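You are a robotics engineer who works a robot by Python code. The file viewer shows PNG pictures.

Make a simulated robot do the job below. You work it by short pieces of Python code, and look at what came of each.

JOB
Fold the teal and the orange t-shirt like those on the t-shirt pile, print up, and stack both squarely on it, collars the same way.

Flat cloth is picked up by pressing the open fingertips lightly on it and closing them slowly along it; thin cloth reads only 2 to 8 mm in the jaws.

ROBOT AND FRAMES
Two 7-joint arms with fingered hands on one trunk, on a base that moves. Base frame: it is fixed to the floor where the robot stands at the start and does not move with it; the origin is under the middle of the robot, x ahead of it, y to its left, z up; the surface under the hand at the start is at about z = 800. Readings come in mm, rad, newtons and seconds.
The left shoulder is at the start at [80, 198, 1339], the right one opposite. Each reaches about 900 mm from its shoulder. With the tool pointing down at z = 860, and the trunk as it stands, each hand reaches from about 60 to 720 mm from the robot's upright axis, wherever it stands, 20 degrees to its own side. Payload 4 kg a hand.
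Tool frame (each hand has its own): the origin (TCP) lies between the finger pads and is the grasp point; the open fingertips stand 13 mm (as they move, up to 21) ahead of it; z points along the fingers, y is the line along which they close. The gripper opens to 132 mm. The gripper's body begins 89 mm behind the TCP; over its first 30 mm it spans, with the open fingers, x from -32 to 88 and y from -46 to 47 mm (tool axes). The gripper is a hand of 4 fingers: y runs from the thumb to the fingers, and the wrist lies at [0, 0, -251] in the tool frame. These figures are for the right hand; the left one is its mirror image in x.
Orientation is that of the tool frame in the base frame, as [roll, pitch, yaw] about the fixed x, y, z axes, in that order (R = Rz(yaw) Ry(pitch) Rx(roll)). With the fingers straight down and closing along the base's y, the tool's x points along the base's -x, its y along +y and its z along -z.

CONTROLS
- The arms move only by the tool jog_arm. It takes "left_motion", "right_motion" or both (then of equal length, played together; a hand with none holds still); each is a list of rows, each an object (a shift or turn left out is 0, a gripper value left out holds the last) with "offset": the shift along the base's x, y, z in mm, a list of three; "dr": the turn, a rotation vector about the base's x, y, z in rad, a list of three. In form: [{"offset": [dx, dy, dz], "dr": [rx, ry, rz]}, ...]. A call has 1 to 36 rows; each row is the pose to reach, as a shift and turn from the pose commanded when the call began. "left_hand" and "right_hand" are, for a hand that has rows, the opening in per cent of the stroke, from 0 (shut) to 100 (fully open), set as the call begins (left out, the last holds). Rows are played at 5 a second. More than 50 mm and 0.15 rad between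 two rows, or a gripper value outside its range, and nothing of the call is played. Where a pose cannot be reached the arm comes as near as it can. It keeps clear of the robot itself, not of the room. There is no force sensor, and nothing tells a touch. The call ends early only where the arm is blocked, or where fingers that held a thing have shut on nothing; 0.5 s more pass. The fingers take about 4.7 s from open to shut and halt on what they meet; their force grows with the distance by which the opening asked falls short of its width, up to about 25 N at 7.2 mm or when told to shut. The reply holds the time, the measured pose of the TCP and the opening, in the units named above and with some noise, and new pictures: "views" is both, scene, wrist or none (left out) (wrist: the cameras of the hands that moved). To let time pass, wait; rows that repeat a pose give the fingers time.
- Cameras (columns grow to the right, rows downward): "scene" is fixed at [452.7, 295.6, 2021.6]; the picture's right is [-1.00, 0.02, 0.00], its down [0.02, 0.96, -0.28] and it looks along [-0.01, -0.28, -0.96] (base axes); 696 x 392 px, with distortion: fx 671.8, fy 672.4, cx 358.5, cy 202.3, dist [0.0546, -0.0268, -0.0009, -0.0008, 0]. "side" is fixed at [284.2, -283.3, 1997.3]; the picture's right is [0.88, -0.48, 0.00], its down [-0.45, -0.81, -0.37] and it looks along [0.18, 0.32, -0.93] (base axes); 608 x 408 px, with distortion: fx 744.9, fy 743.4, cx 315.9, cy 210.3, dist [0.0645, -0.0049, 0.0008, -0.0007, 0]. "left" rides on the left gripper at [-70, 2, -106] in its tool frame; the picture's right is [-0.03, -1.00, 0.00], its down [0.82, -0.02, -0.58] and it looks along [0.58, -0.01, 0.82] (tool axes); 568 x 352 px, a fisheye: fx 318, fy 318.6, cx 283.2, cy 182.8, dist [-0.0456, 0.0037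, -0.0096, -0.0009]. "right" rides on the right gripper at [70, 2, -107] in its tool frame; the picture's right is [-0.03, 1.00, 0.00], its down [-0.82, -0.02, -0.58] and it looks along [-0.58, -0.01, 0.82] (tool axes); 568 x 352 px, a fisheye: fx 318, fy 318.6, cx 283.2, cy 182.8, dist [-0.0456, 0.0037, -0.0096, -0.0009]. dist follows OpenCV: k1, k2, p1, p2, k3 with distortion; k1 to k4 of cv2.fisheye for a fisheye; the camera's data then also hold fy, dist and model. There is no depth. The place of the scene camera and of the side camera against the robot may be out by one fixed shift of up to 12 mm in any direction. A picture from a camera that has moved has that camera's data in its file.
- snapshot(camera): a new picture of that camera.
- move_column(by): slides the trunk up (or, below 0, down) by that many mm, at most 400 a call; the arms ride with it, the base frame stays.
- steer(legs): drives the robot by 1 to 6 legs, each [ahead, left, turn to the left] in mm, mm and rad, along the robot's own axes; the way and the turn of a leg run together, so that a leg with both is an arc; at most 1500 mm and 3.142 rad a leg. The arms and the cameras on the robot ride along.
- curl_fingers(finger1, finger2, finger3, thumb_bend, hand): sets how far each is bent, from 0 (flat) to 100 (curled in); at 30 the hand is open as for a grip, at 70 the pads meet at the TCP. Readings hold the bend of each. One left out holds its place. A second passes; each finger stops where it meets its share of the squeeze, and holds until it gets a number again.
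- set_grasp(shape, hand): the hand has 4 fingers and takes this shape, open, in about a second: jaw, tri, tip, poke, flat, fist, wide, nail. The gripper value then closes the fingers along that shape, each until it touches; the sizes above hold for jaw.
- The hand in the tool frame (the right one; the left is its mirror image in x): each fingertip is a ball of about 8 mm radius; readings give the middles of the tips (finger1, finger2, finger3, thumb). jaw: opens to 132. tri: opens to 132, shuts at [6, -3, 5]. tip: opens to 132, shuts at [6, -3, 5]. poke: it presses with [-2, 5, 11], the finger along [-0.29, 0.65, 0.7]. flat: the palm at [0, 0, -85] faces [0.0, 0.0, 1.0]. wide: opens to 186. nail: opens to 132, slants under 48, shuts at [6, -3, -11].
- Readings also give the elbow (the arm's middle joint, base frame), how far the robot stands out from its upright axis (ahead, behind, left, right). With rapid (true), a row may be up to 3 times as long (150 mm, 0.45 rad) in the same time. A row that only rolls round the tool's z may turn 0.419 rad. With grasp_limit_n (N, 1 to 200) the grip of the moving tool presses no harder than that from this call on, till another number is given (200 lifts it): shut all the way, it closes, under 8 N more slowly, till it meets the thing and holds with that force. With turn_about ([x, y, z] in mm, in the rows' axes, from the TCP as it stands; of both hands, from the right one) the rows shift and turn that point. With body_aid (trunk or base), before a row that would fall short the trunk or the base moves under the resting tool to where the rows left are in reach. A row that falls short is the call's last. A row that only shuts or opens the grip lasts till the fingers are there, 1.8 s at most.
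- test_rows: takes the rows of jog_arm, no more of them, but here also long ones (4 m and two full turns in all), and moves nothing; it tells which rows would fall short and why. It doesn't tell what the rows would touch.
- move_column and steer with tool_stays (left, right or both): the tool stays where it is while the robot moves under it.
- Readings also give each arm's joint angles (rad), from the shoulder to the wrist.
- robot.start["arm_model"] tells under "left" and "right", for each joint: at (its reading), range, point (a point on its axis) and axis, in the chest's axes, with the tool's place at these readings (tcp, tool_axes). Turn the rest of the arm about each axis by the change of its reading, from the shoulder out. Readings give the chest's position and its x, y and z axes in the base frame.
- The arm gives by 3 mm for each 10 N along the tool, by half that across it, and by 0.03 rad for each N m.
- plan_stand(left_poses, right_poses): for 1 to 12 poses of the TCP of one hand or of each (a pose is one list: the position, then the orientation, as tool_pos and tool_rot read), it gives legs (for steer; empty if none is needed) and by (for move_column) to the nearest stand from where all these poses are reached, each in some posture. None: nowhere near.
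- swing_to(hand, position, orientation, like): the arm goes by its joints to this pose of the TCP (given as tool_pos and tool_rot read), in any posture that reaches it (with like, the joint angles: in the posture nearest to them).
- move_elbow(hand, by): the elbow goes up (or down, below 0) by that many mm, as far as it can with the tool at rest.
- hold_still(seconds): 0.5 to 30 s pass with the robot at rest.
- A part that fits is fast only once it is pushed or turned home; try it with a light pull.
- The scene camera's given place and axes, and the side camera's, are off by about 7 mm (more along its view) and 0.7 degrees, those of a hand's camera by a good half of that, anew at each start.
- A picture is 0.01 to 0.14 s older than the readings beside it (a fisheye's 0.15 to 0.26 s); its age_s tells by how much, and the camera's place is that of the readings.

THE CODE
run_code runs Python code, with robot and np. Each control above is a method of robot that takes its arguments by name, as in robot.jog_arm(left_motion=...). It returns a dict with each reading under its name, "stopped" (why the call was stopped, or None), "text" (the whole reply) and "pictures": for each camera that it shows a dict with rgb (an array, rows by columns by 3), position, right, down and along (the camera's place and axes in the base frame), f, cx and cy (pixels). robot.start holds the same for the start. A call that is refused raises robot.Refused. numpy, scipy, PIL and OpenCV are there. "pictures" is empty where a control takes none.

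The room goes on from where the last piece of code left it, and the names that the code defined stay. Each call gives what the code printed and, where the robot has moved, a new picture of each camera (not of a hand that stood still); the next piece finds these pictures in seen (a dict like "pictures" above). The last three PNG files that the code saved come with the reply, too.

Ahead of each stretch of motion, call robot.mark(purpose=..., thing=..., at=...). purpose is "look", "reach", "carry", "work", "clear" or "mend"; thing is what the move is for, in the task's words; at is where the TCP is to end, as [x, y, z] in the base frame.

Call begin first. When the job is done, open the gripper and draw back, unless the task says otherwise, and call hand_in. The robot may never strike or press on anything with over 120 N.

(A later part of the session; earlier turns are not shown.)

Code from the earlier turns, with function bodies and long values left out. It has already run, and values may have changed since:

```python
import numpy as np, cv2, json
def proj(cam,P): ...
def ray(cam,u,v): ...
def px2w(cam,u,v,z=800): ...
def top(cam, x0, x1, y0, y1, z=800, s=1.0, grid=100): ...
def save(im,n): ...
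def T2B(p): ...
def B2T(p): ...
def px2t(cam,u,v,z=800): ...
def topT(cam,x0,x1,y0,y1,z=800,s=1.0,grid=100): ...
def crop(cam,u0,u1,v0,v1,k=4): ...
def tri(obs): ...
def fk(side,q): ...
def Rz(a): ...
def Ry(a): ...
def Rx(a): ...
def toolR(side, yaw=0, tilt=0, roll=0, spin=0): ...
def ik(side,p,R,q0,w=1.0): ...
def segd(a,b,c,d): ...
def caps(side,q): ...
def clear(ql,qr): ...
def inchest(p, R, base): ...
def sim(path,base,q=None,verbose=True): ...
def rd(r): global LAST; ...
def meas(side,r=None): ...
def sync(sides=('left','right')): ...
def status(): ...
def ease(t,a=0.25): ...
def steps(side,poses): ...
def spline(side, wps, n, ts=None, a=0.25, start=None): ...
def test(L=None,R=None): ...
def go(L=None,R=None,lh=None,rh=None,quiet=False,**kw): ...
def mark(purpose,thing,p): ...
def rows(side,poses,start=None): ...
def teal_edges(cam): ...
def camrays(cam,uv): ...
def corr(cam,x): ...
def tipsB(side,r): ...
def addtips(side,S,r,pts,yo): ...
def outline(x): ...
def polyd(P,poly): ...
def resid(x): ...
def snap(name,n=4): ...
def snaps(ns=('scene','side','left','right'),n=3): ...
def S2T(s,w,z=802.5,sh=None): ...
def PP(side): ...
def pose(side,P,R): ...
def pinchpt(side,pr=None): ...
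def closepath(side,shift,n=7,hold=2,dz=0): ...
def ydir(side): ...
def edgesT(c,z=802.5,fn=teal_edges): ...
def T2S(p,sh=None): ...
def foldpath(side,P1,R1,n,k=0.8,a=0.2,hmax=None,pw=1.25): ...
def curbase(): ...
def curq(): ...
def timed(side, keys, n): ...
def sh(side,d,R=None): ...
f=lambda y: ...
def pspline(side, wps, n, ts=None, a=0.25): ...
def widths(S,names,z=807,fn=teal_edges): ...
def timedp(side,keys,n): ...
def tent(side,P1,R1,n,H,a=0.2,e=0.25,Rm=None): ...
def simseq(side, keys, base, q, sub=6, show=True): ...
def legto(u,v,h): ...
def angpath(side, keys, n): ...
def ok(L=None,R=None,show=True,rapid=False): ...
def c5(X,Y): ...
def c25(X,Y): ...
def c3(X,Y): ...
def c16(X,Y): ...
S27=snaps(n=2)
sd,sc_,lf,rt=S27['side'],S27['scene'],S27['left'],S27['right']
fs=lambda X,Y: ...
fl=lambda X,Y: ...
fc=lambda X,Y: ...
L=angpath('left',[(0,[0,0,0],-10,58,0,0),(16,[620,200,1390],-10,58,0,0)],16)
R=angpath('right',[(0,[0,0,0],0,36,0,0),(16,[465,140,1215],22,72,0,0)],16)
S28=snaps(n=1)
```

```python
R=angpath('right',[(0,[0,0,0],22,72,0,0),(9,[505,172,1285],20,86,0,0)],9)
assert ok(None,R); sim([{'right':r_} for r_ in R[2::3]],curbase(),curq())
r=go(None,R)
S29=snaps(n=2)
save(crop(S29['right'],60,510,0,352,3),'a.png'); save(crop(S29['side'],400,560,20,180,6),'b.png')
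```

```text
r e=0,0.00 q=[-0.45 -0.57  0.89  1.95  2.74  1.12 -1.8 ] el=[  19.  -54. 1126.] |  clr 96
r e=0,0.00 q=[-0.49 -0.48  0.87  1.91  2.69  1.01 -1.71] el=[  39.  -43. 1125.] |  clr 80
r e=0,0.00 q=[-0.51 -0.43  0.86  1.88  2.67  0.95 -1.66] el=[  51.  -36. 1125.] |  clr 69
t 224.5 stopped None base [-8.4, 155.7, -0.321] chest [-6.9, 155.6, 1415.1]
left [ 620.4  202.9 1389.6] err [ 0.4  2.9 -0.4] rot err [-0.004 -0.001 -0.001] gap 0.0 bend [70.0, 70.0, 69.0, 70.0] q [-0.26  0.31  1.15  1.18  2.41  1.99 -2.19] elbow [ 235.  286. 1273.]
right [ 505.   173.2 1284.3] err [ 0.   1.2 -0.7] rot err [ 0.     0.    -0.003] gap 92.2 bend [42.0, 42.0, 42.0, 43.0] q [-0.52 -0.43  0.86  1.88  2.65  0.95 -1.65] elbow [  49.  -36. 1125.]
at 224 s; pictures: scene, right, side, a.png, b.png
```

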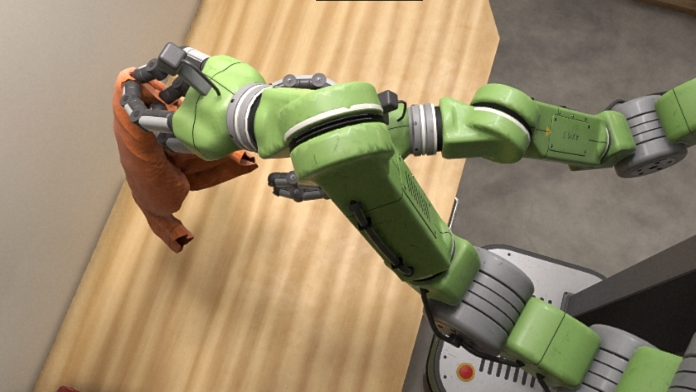

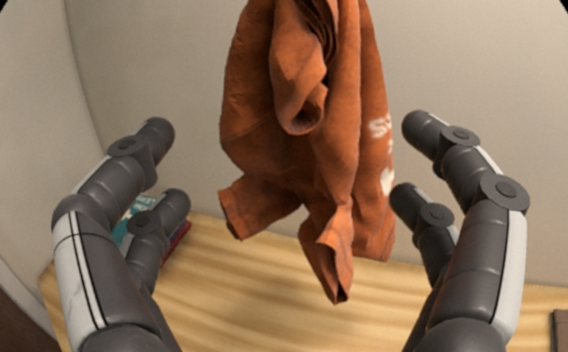

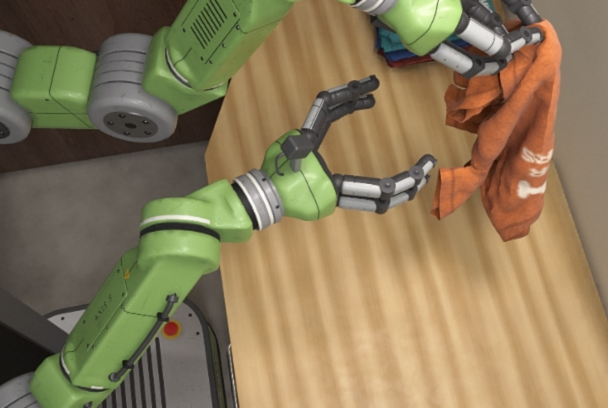

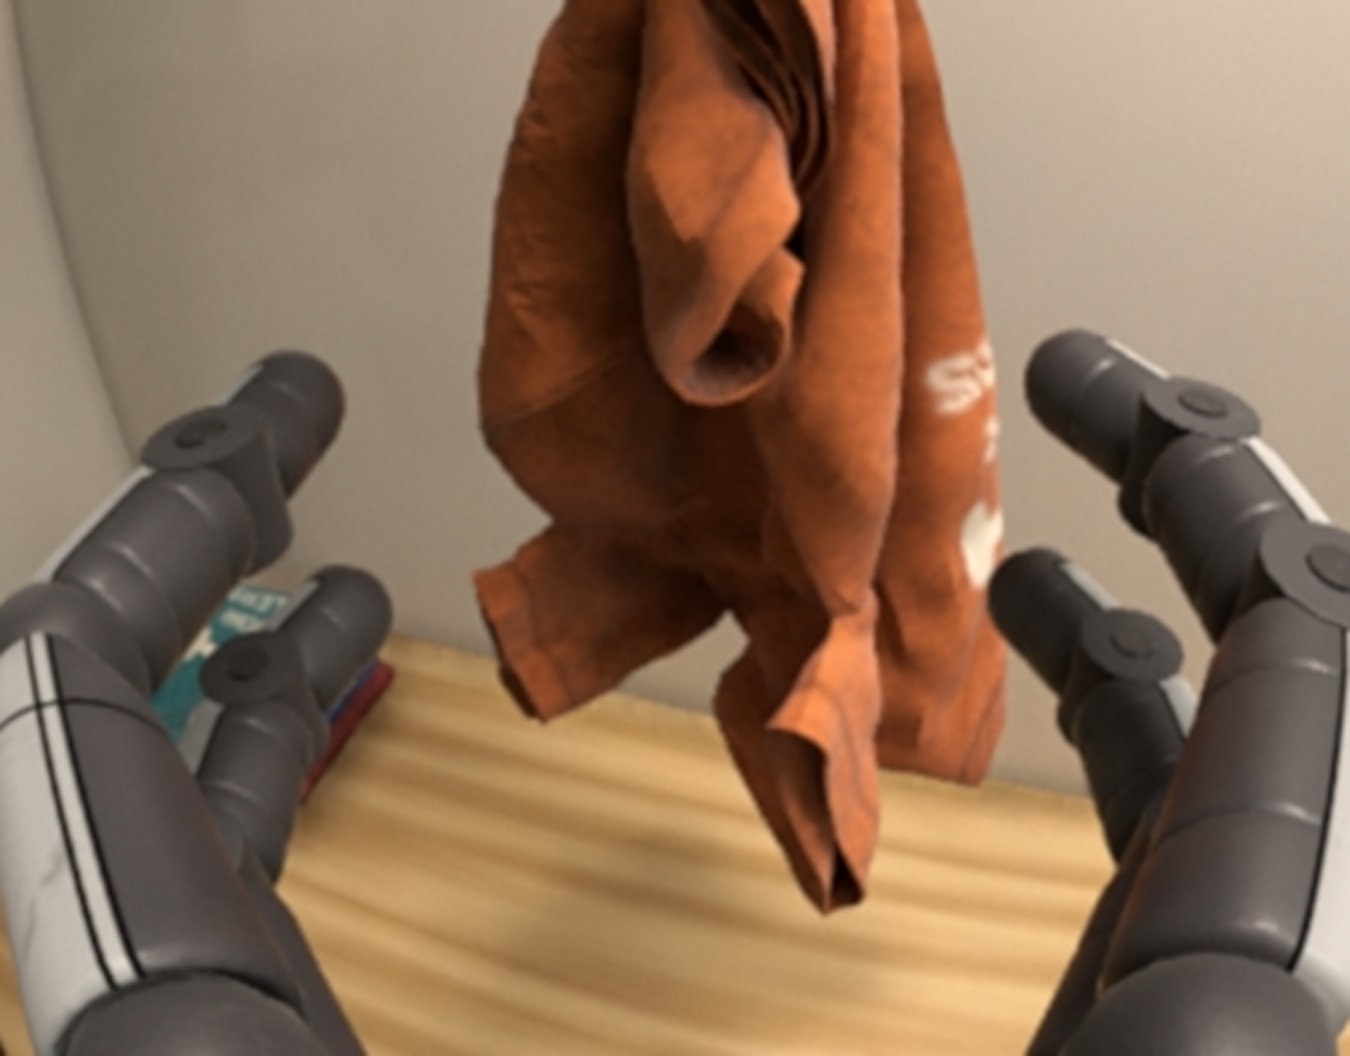

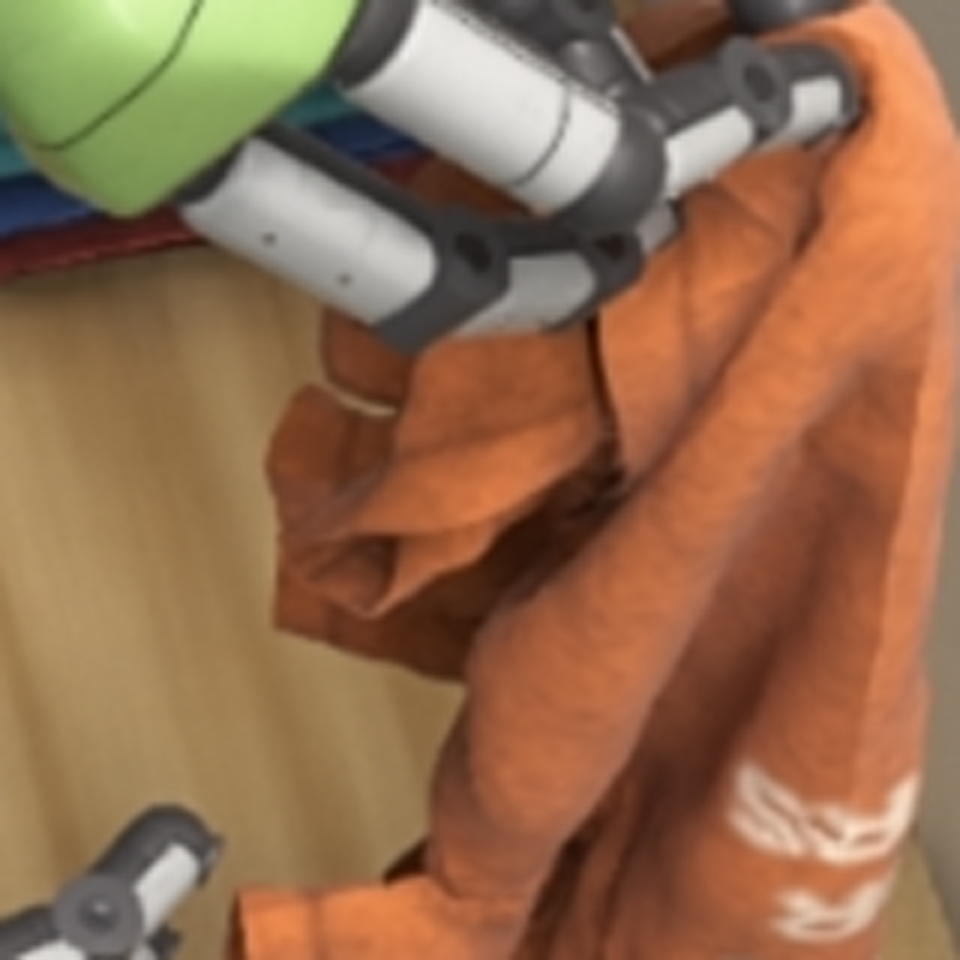

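```python
sd,lf,rt=S29['side'],S29['left'],S29['right']
fs=lambda X,Y:(400+(X+.5)/6-.5,20+(Y+.5)/6-.5)
for nm,ob in {'t1':[(sd,*fs(288,570)),(lf,290.2,298.2)],
   't1r':[(sd,*fs(288,570)),(rt,*c3(683,392))],'t2':[(sd,*fs(372,617)),(rt,*c3(788,362))],'t2alt':[(sd,*fs(372,617)),(rt,*c3(720,405))],
   'edge up':[(sd,*fs(520,480)),(rt,*c3(800,210))],'edge2':[(sd,*fs(490,545)),(rt,*c3(802,268))],'bump':[(sd,*fs(398,450)),(rt,*c3(680,240))]}.items():
    p,e=tri(ob); print(nm,B2T(p).round(1),e)
p,_=tri([(sd,*fs(288,570)),(lf,290.2,298.2)]); print(((proj(rt,p)-[60,0])*3).round())
save(np.hstack([crop(rt,240,360,0,160,7),crop(lf,230,350,170,330,7)]),'a.png')
```

```text
t1 [ 575.1  200.9 1251.8] [array([-1.3, -0.3]), array([ 0.5, -1.8])]
t1r [ 573.3  196.4 1262.9] [array([-0.3, -1.3]), array([2.1, 1.2])]
t2 [ 584.1  178.6 1268.8] [array([0.1, 0.5]), array([-0.8, -0.5])]
t2alt [ 590.4  192.1 1250. ] [array([-0.5, -2.8]), array([4.1, 2.4])]
edge up [ 608.4  184.6 1295.7] [array([0.5, 2.7]), array([-3.9, -2.2])]
edge2 [ 604.4  181.4 1282.6] [array([0.2, 1.2]), array([-1.6, -1. ])]
bump [ 590.8  202.6 1290.2] [array([-0.4, -1.2]), array([2. , 0.9])]
[672. 432.]
at 224 s; pictures: a.png
```

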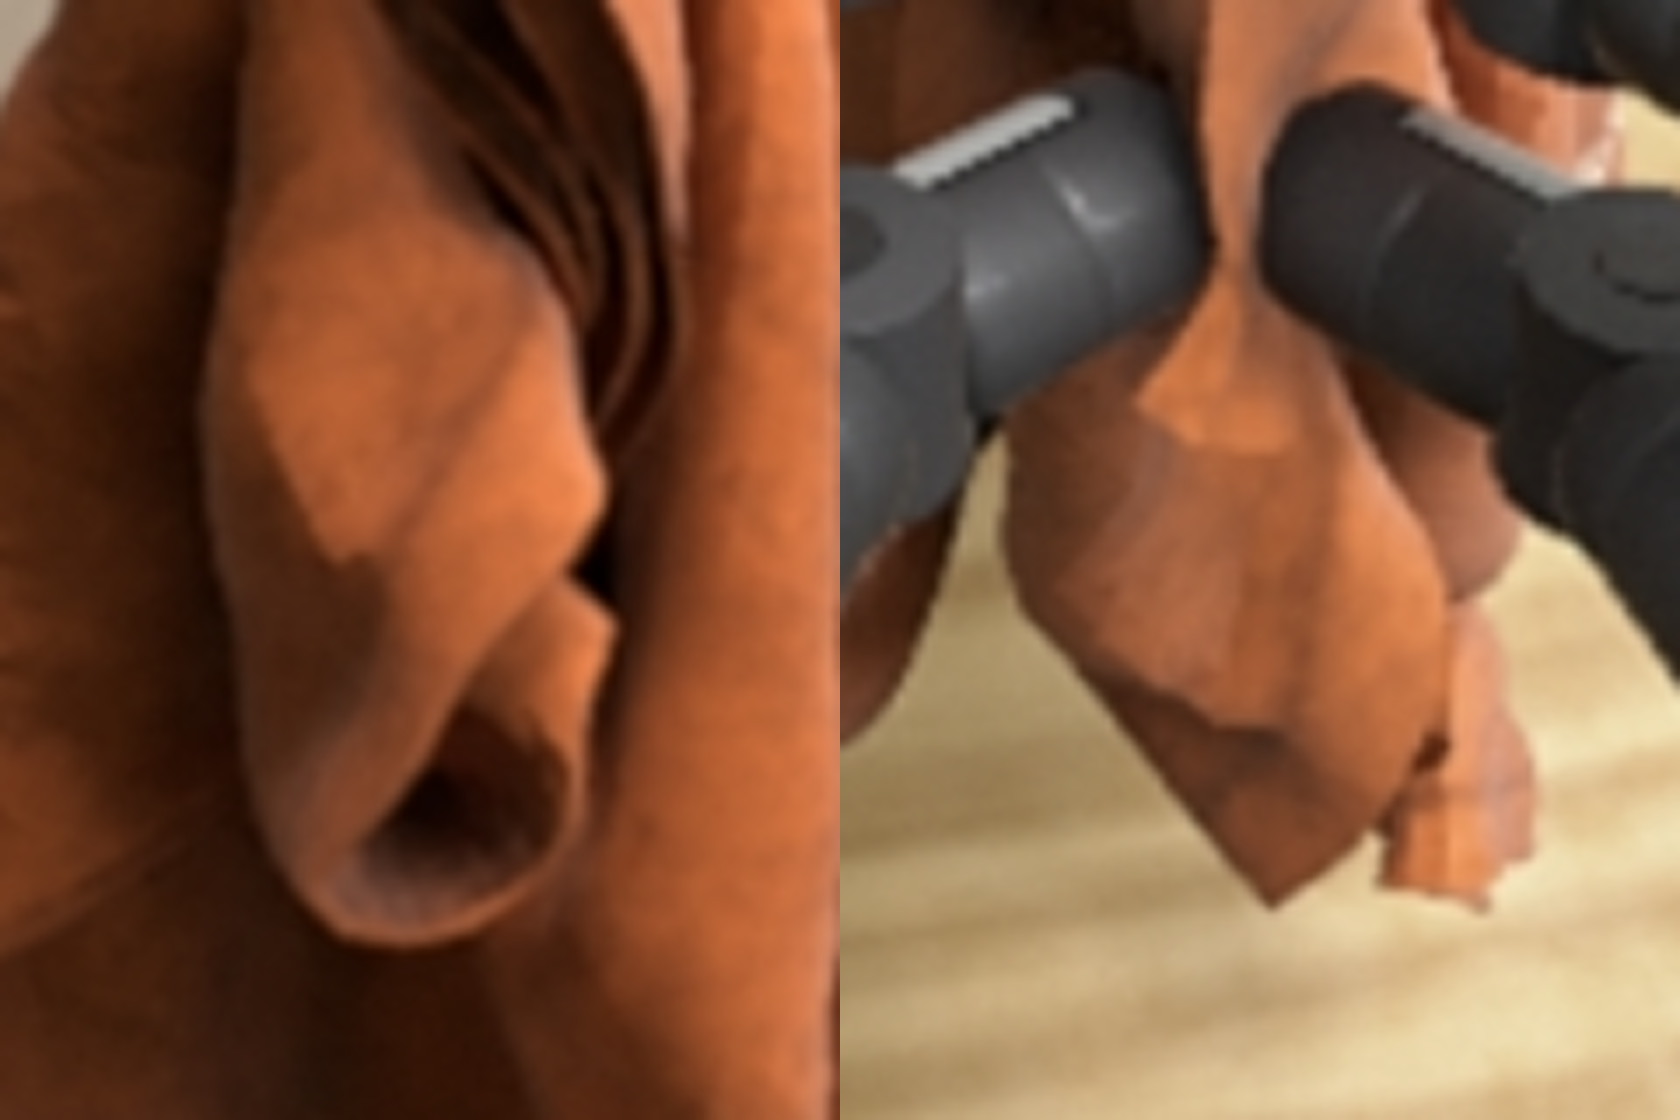

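```python
Rg=toolR('right',22,93)
R=pspline('right',[([560,187,1267],Rg),([594,202,1268],Rg)],11,ts=[0,.6,1])
assert ok(None,R); sim([{'right':r_} for r_ in R[2::4]],curbase(),curq())
r=go(None,R,rh=44)
S30=snaps(n=1)
save(crop(S30['right'],120,450,0,330,3),'a.png'); save(np.hstack([crop(S30['side'],400,560,20,180,6),crop(S30['left'],210,370,170,330,6)]),'b.png')
```

```text
r e=0,0.00 q=[-0.48 -0.38  0.82  1.83  2.73  0.86 -1.66] el=[  59.  -33. 1123.] |  clr 71
r e=0,0.00 q=[-0.44 -0.25  0.74  1.7   2.86  0.67 -1.65] el=[  86.  -22. 1122.] |  clr 52
r e=0,0.00 q=[-0.44 -0.12  0.67  1.63  2.86  0.66 -1.65] el=[ 112.  -10. 1125.] |  clr 40
t 226.9 stopped None base [-8.4, 155.7, -0.321] chest [-6.3, 155.5, 1415.1]
left [ 620.4  203.  1389.6] err [ 0.4  3.  -0.4] rot err [-0.004 -0.001 -0.001] gap 0.0 bend [70.0, 70.0, 69.0, 70.0] q [-0.26  0.31  1.15  1.18  2.41  2.   -2.19] elbow [ 235.  286. 1273.]
right [ 588.6  201.  1285.6] err [ 0.1  1.2 -0.1] rot err [ 0.001  0.005 -0.003] gap 57.6 bend [53.0, 53.0, 53.0, 52.0] q [-0.45 -0.15  0.73  1.6   2.84  0.65 -1.63] elbow [ 109.  -10. 1128.]
at 227 s; pictures: scene, right, side, a.png, b.png
```

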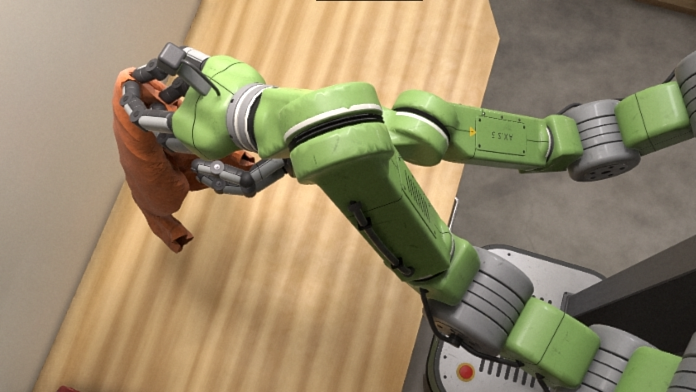

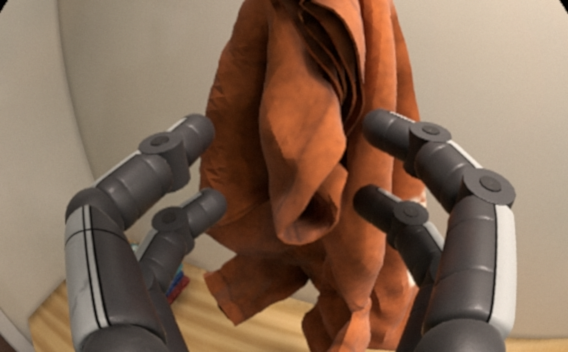

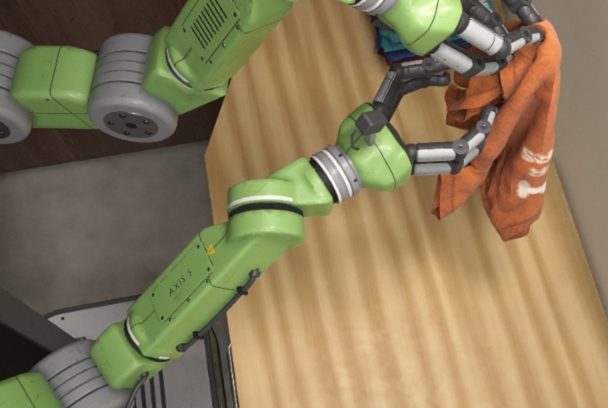

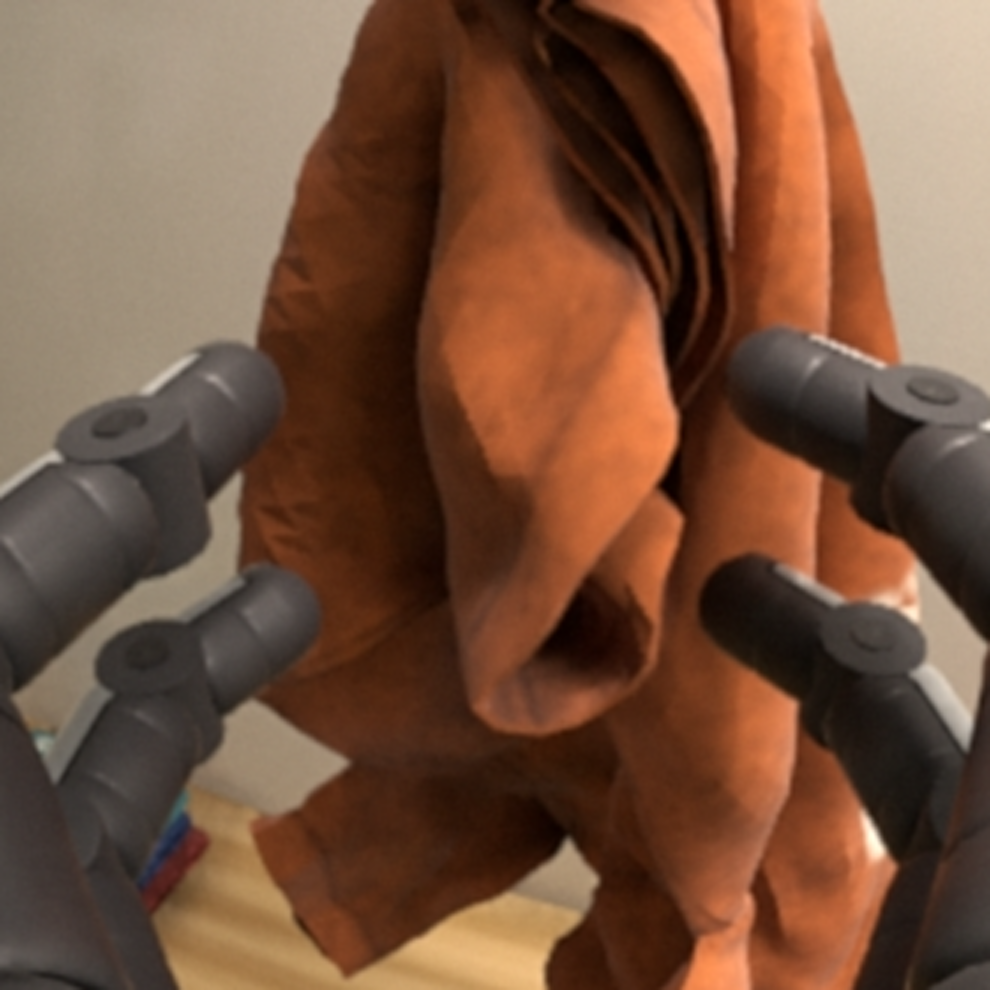

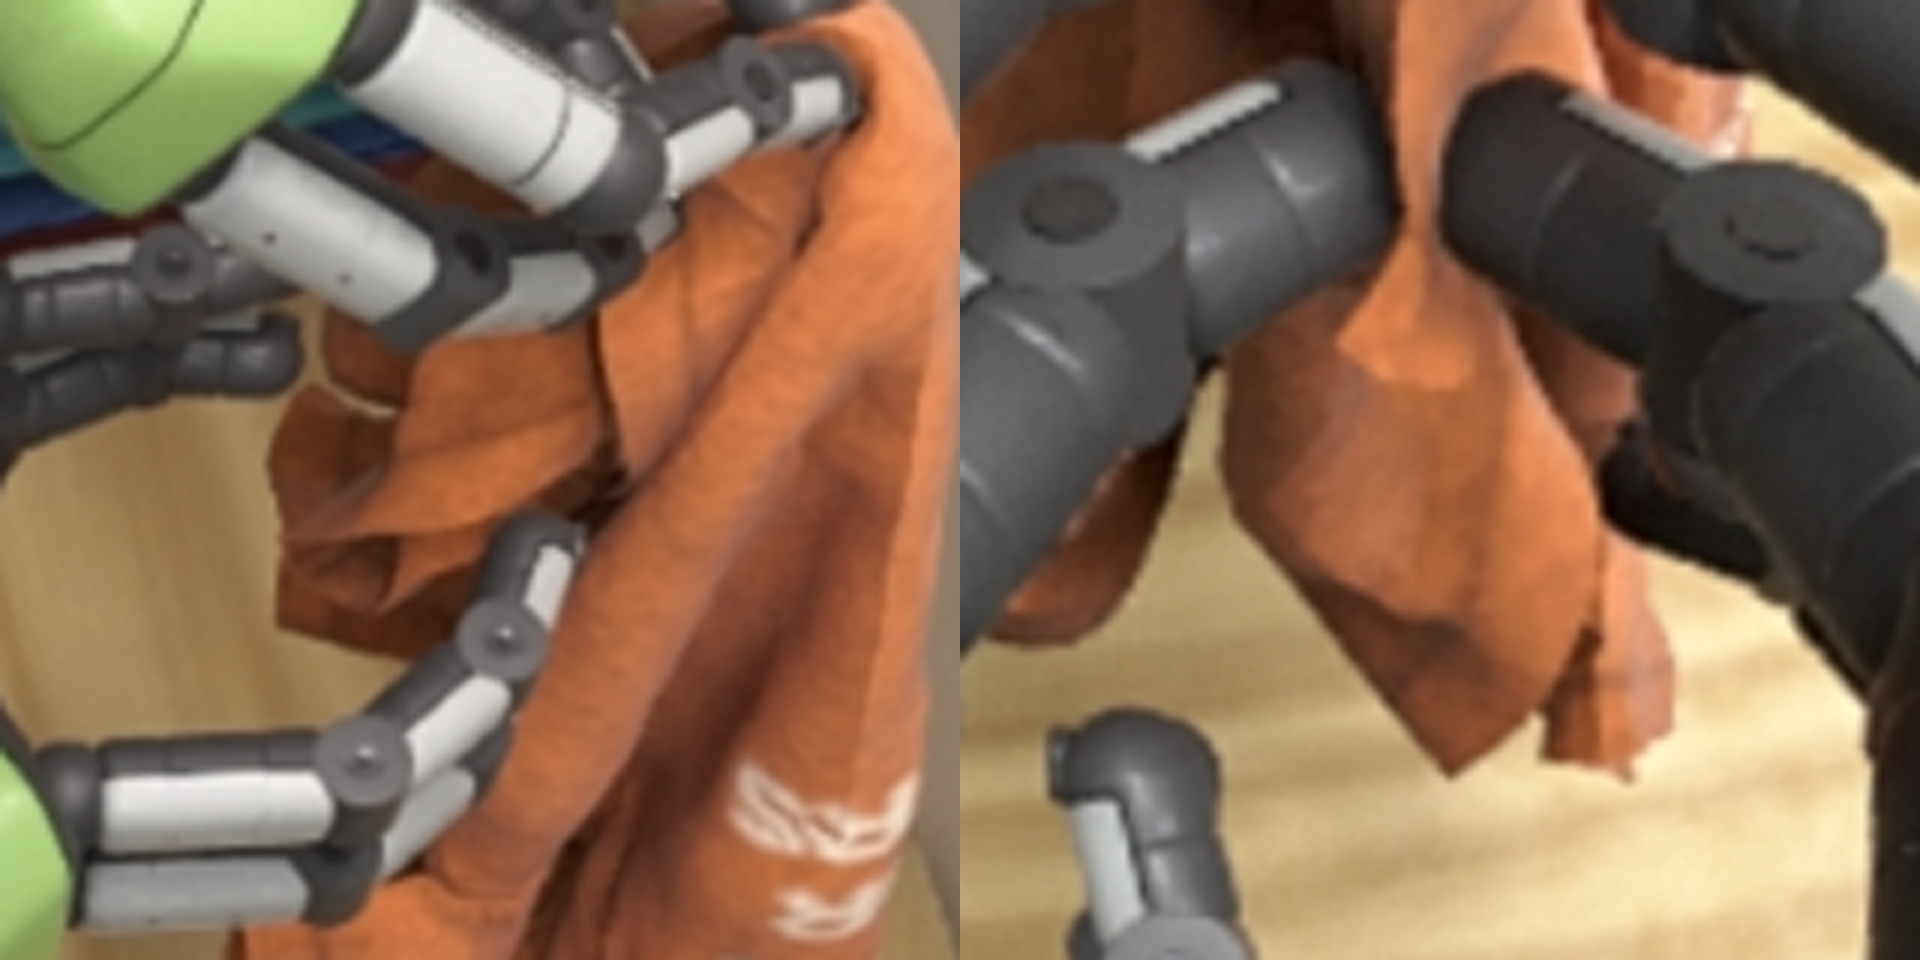

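```python
r=go(None,closepath('right',[5,-6,-1],n=6,hold=6),rh=0)
print(r['right_fingertips'])
S30=snaps(('right','side','left'),n=1)
save(crop(S30['right'],120,450,0,330,3),'a.png'); save(np.hstack([crop(S30['side'],400,560,20,180,6),crop(S30['left'],210,370,170,330,6)]),'b.png')
```

```text
t 229.8 stopped None base [-8.4, 155.7, -0.321] chest [-6.4, 155.5, 1411.3]
left [ 620.5  203.1 1389.6] err [ 0.5  3.1 -0.4] rot err [-0.004 -0.001 -0.001] gap 0.0 bend [70.0, 70.0, 69.0, 70.0] q [-0.26  0.31  1.18  1.16  2.41  1.99 -2.18] elbow [ 235.  287. 1273.]
right [ 593.4  195.5 1284.6] err [-0.1  1.8 -0.1] rot err [ 0.001  0.004 -0.003] gap 0.0 bend [67.0, 69.0, 70.0, 70.0] q [-0.43 -0.13  0.72  1.61  2.88  0.66 -1.66] elbow [ 113.  -10. 1125.]
[[18.3, 11.0, 6.7], [-18.3, 9.0, 6.1], [-18.2, -7.9, 5.6], [18.5, -4.5, 7.5]]
at 230 s; pictures: scene, right, side, a.png, b.png
```

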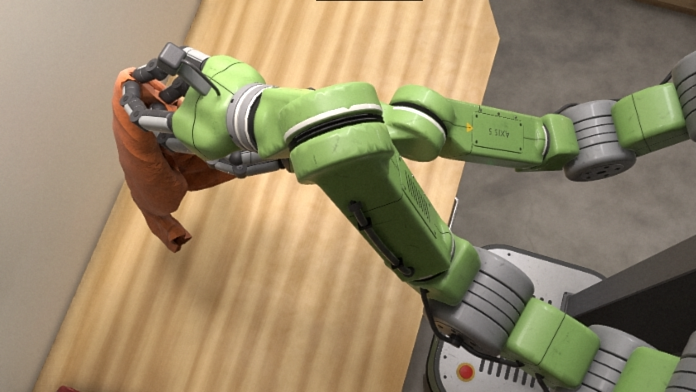

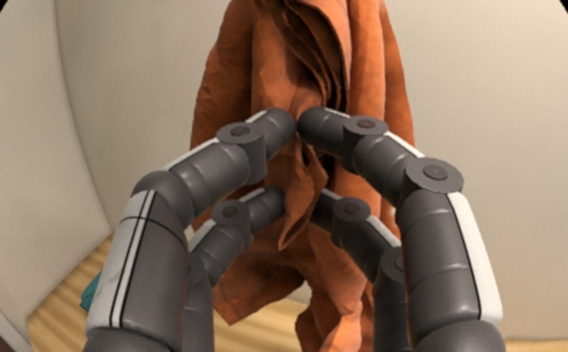

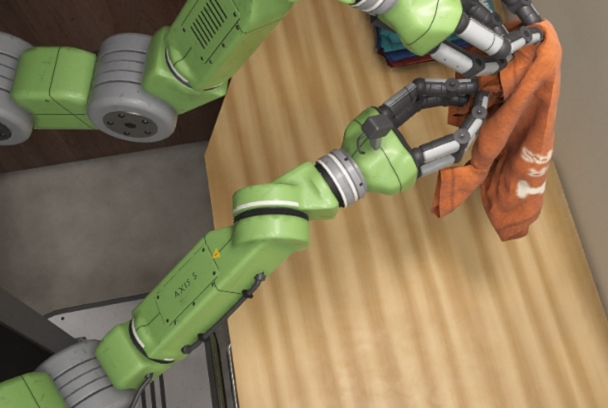

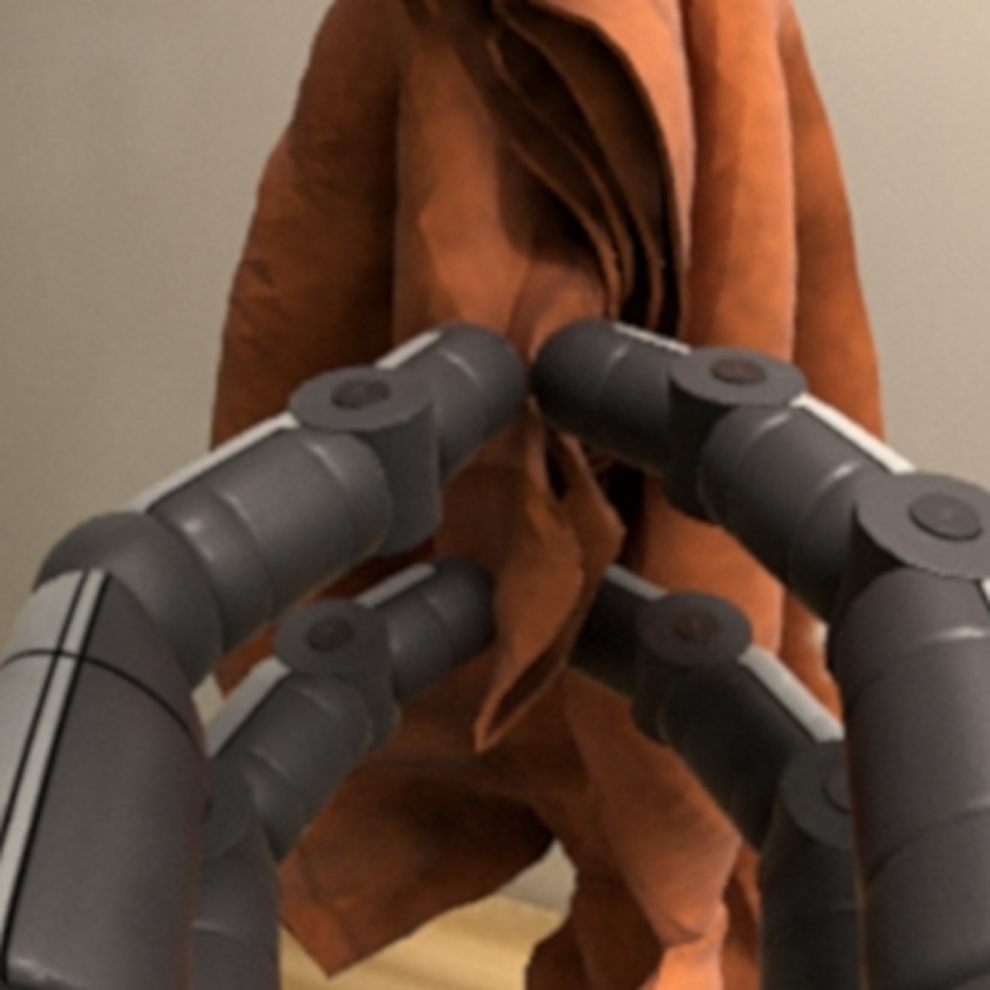

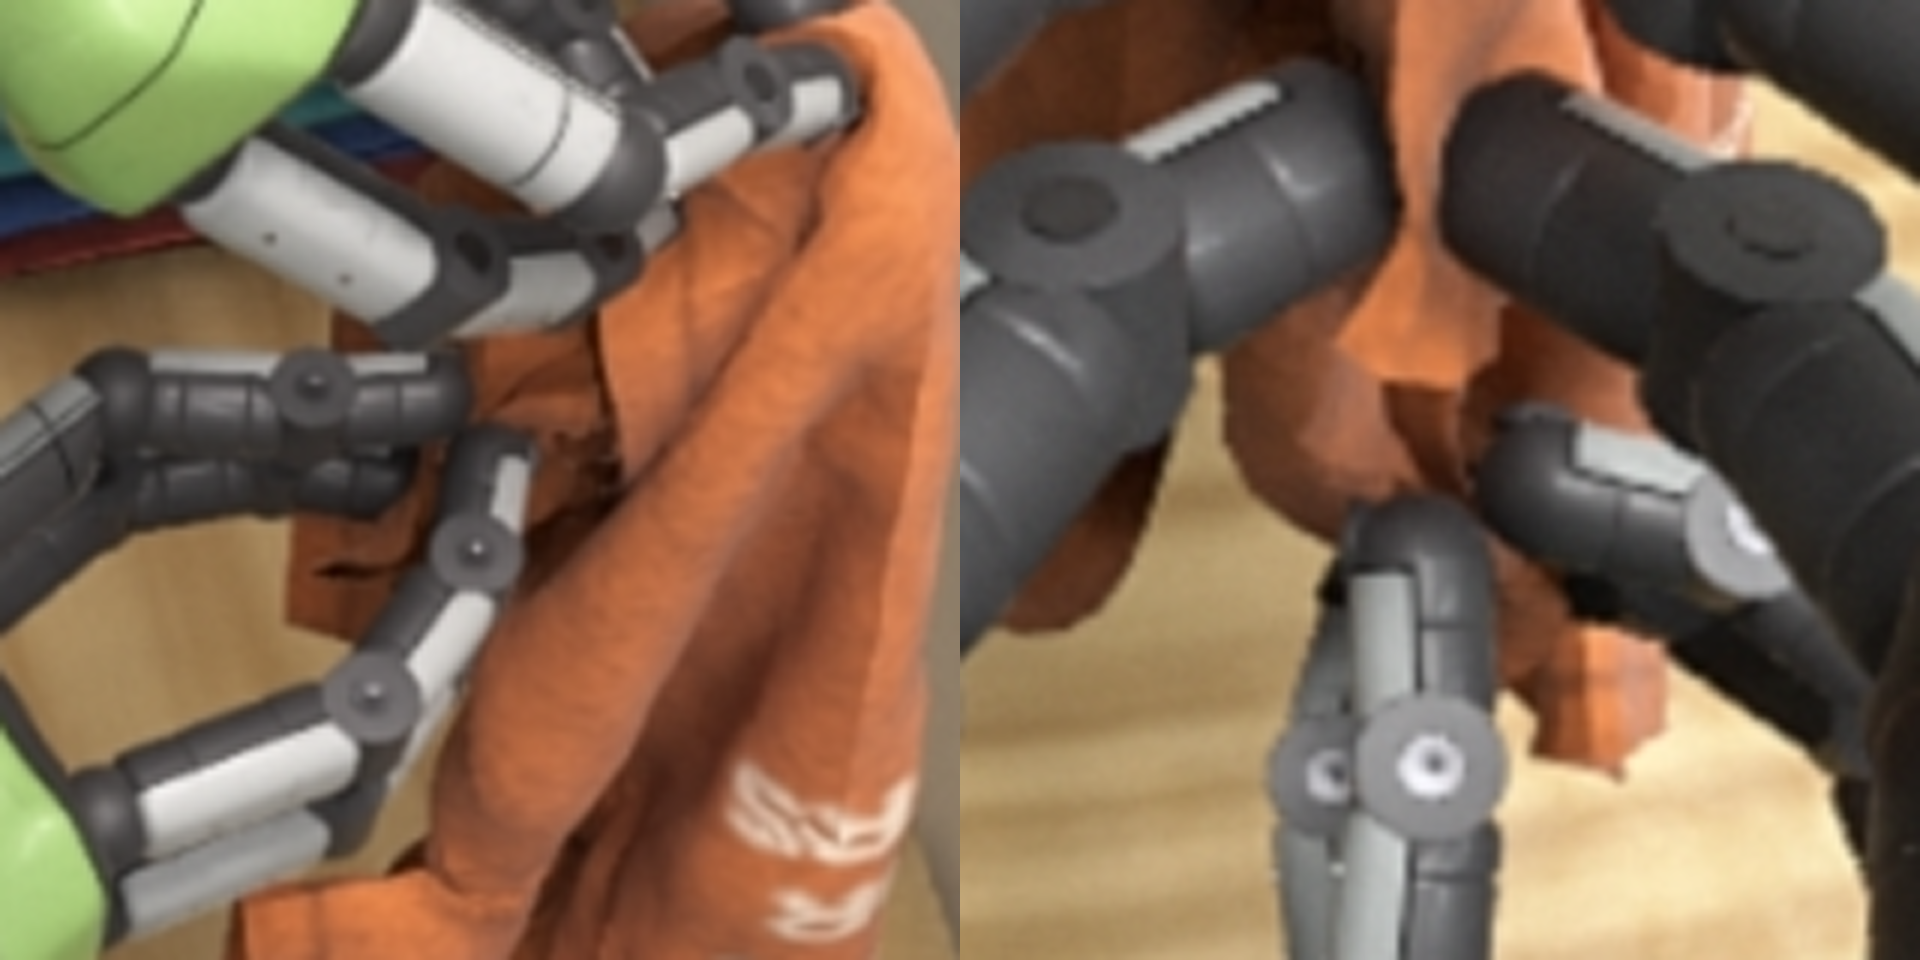

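```python
L=angpath('left',[(0,[0,0,0],-10,58,0,0),(6,[625,208,1390],-10,58,0,0),(22,[620,265,1350],-10,58,0,0)],22)
R=angpath('right',[(0,[0,0,0],22,93,0,0),(6,[555,150,1288],18,84,0,0),(14,[575,65,1315],13,70,0,0),(22,[620,25,1350],10,60,0,0)],22)
assert ok(L,R); sim([{'left':l,'right':r_} for l,r_ in list(zip(L,R))[1::4]],curbase(),curq())
mark('work','orange t-shirt',[620,25,1350])
r=go(L,R)
S31=snaps(n=1)
save(crop(S31['side'],350,608,20,408,3),'a.png'); save(crop(S31['scene'],60,360,0,330,3),'b.png')
```

```text
l e=0,0.00 q=[-0.26  0.32  1.17  1.14  2.41  1.98 -2.18] el=[ 237.  285. 1274.] | r e=0,0.00 q=[-0.42 -0.15  0.71  1.66  2.86  0.73 -1.69] el=[ 109.  -13. 1122.] |  clr 42
l e=0,0.00 q=[-0.25  0.33  1.16  1.14  2.43  1.98 -2.19] el=[ 239.  289. 1275.] | r e=0,0.00 q=[-0.4  -0.27  0.83  1.77  2.75  1.03 -1.77] el=[  93.  -22. 1127.] |  clr 67
l e=0,0.00 q=[-0.22  0.3   1.16  1.16  2.46  1.97 -2.2 ] el=[ 237.  296. 1269.] | r e=0,0.00 q=[-0.3  -0.25  0.96  1.74  2.74  1.3  -1.91] el=[ 112.  -25. 1144.] |  clr 86
l e=0,0.00 q=[-0.17  0.25  1.16  1.21  2.51  1.96 -2.22] el=[ 231.  308. 1257.] | r e=0,0.00 q=[-0.19 -0.18  1.08  1.63  2.71  1.56 -2.05] el=[ 145.  -28. 1171.] |  clr 120
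l e=0,0.00 q=[-0.13  0.2   1.15  1.25  2.55  1.94 -2.23] el=[ 225.  317. 1246.] | r e=0,0.00 q=[-0.13 -0.    1.16  1.42  2.65  1.77 -2.15] el=[ 189.  -30. 1209.] |  clr 151
l e=0,0.00 q=[-0.11  0.18  1.15  1.27  2.57  1.93 -2.23] el=[ 222.  322. 1241.] | r e=0,0.00 q=[-0.1   0.13  1.18  1.28  2.61  1.86 -2.2 ] el=[ 214.  -32. 1236.] |  clr 170
t 235.2 stopped None base [-8.4, 155.7, -0.321] chest [-6.0, 155.3, 1411.3]
left [ 619.1  258.5 1349.2] err [-0.9 -6.5 -0.8] rot err [-0.023  0.004 -0.018] gap 0.0 bend [71.0, 72.0, 66.0, 70.0] q [-0.11  0.18  1.15  1.28  2.6   1.94 -2.23] elbow [ 220.  322. 1240.]
right [ 618.8   35.9 1347.8] err [-1.2 10.9 -2.2] rot err [0.016 0.008 0.013] gap 0.0 bend [70.0, 77.0, 61.0, 70.0] q [-0.12  0.11  1.2   1.27  2.62  1.87 -2.19] elbow [ 210.  -30. 1236.]
at 238 s; pictures: scene, right, left, side, a.png, b.png
```

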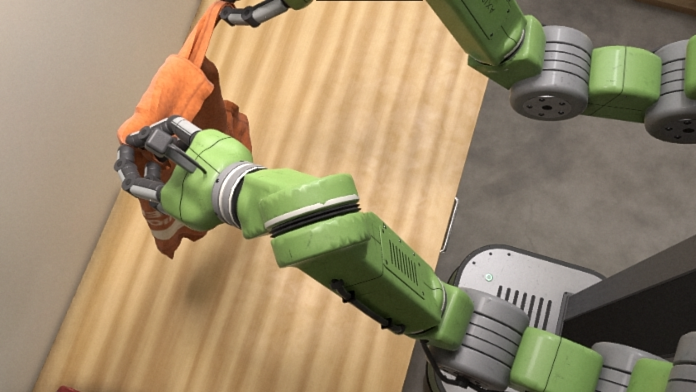

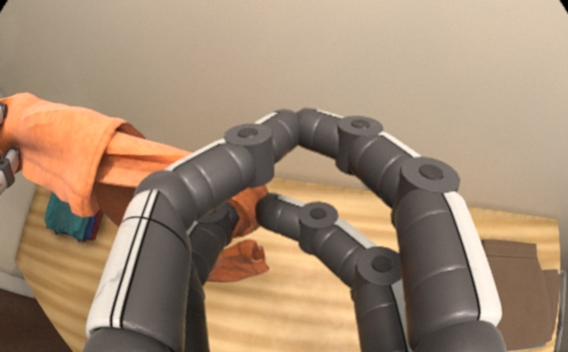

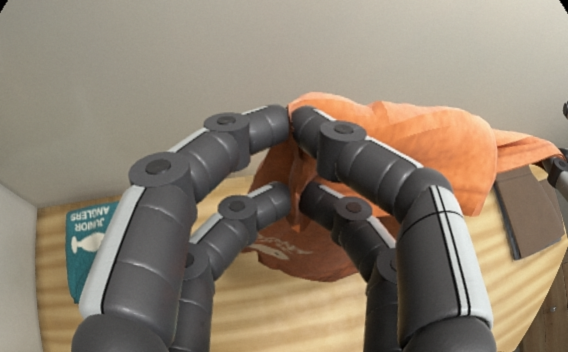

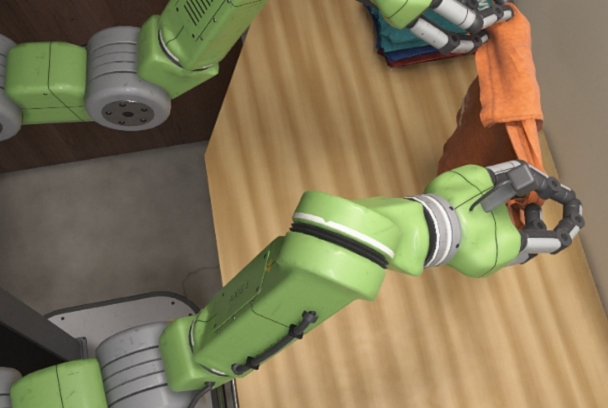

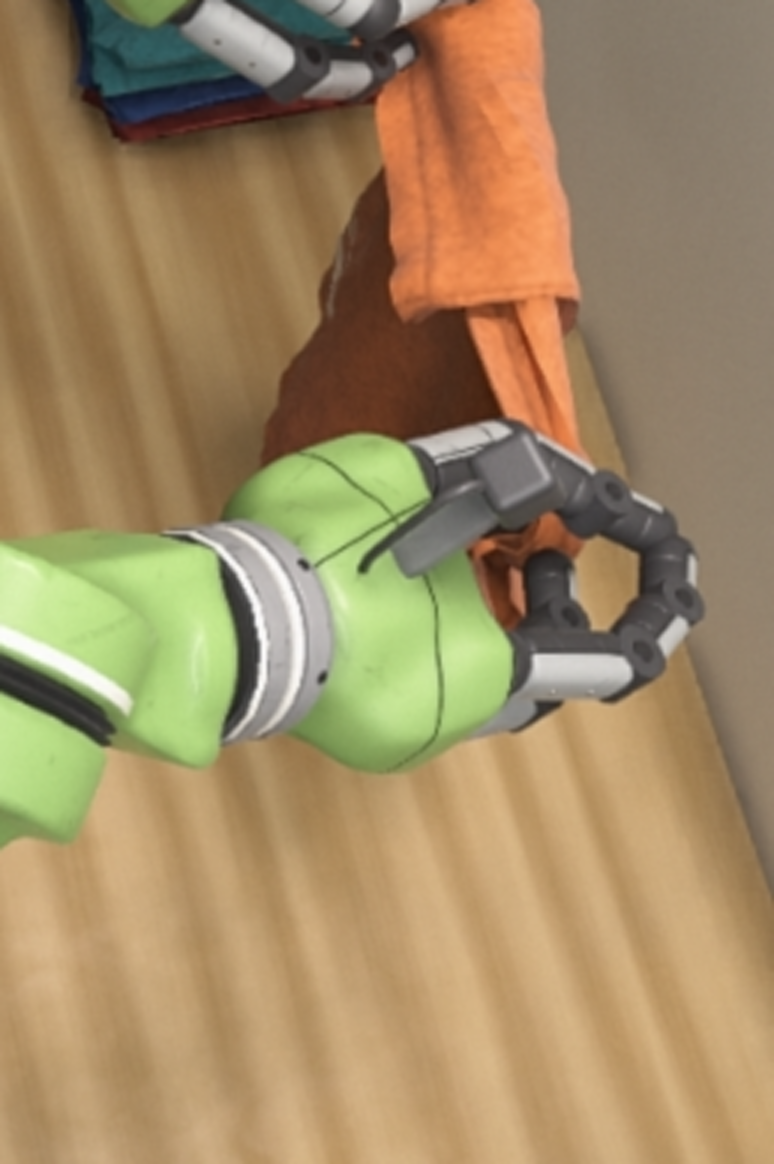

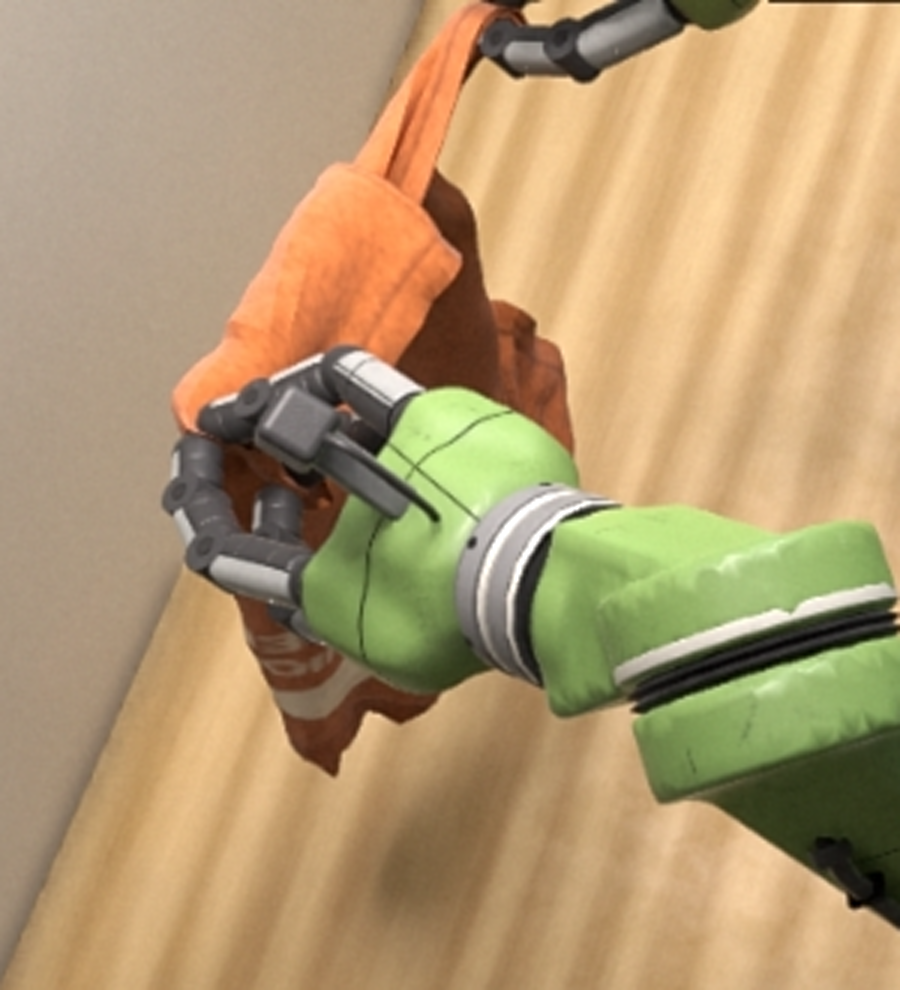

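```python
import inspect
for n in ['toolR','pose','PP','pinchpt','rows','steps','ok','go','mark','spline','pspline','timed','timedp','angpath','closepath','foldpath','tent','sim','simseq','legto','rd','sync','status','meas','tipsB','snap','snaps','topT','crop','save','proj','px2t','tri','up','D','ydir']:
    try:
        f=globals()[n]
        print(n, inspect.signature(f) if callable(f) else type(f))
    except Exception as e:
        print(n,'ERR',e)
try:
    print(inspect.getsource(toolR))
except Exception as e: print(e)
status()
```

```text
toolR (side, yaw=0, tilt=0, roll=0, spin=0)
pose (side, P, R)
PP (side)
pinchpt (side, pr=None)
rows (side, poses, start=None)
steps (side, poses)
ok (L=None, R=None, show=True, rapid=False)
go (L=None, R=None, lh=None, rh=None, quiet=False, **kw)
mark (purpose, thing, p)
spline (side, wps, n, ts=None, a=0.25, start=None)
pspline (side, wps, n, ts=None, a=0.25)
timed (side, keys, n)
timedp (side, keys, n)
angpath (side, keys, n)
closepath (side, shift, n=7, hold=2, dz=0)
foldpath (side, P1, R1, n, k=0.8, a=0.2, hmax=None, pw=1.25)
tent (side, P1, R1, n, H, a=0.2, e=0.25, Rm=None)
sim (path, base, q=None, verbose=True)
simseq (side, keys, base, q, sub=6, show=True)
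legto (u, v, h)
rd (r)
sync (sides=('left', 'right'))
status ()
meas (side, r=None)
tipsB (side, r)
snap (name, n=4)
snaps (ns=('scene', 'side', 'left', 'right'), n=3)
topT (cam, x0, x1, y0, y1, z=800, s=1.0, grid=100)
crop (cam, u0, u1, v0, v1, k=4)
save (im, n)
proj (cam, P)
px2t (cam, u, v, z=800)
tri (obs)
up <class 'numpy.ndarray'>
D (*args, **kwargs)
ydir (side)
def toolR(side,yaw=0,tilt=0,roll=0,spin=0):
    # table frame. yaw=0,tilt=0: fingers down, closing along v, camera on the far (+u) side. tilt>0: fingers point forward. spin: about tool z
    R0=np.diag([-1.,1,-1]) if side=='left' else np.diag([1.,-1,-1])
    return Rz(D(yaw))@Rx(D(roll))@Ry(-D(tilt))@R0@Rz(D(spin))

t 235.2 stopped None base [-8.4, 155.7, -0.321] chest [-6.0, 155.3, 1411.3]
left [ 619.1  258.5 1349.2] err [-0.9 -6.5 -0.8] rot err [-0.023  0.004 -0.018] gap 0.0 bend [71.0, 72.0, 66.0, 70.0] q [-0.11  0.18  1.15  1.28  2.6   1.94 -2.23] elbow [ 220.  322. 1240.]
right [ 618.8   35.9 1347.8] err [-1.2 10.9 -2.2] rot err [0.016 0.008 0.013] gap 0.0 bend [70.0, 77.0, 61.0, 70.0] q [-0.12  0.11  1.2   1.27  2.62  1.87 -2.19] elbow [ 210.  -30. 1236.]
at 238 s; pictures: none, as the robot has not moved
```

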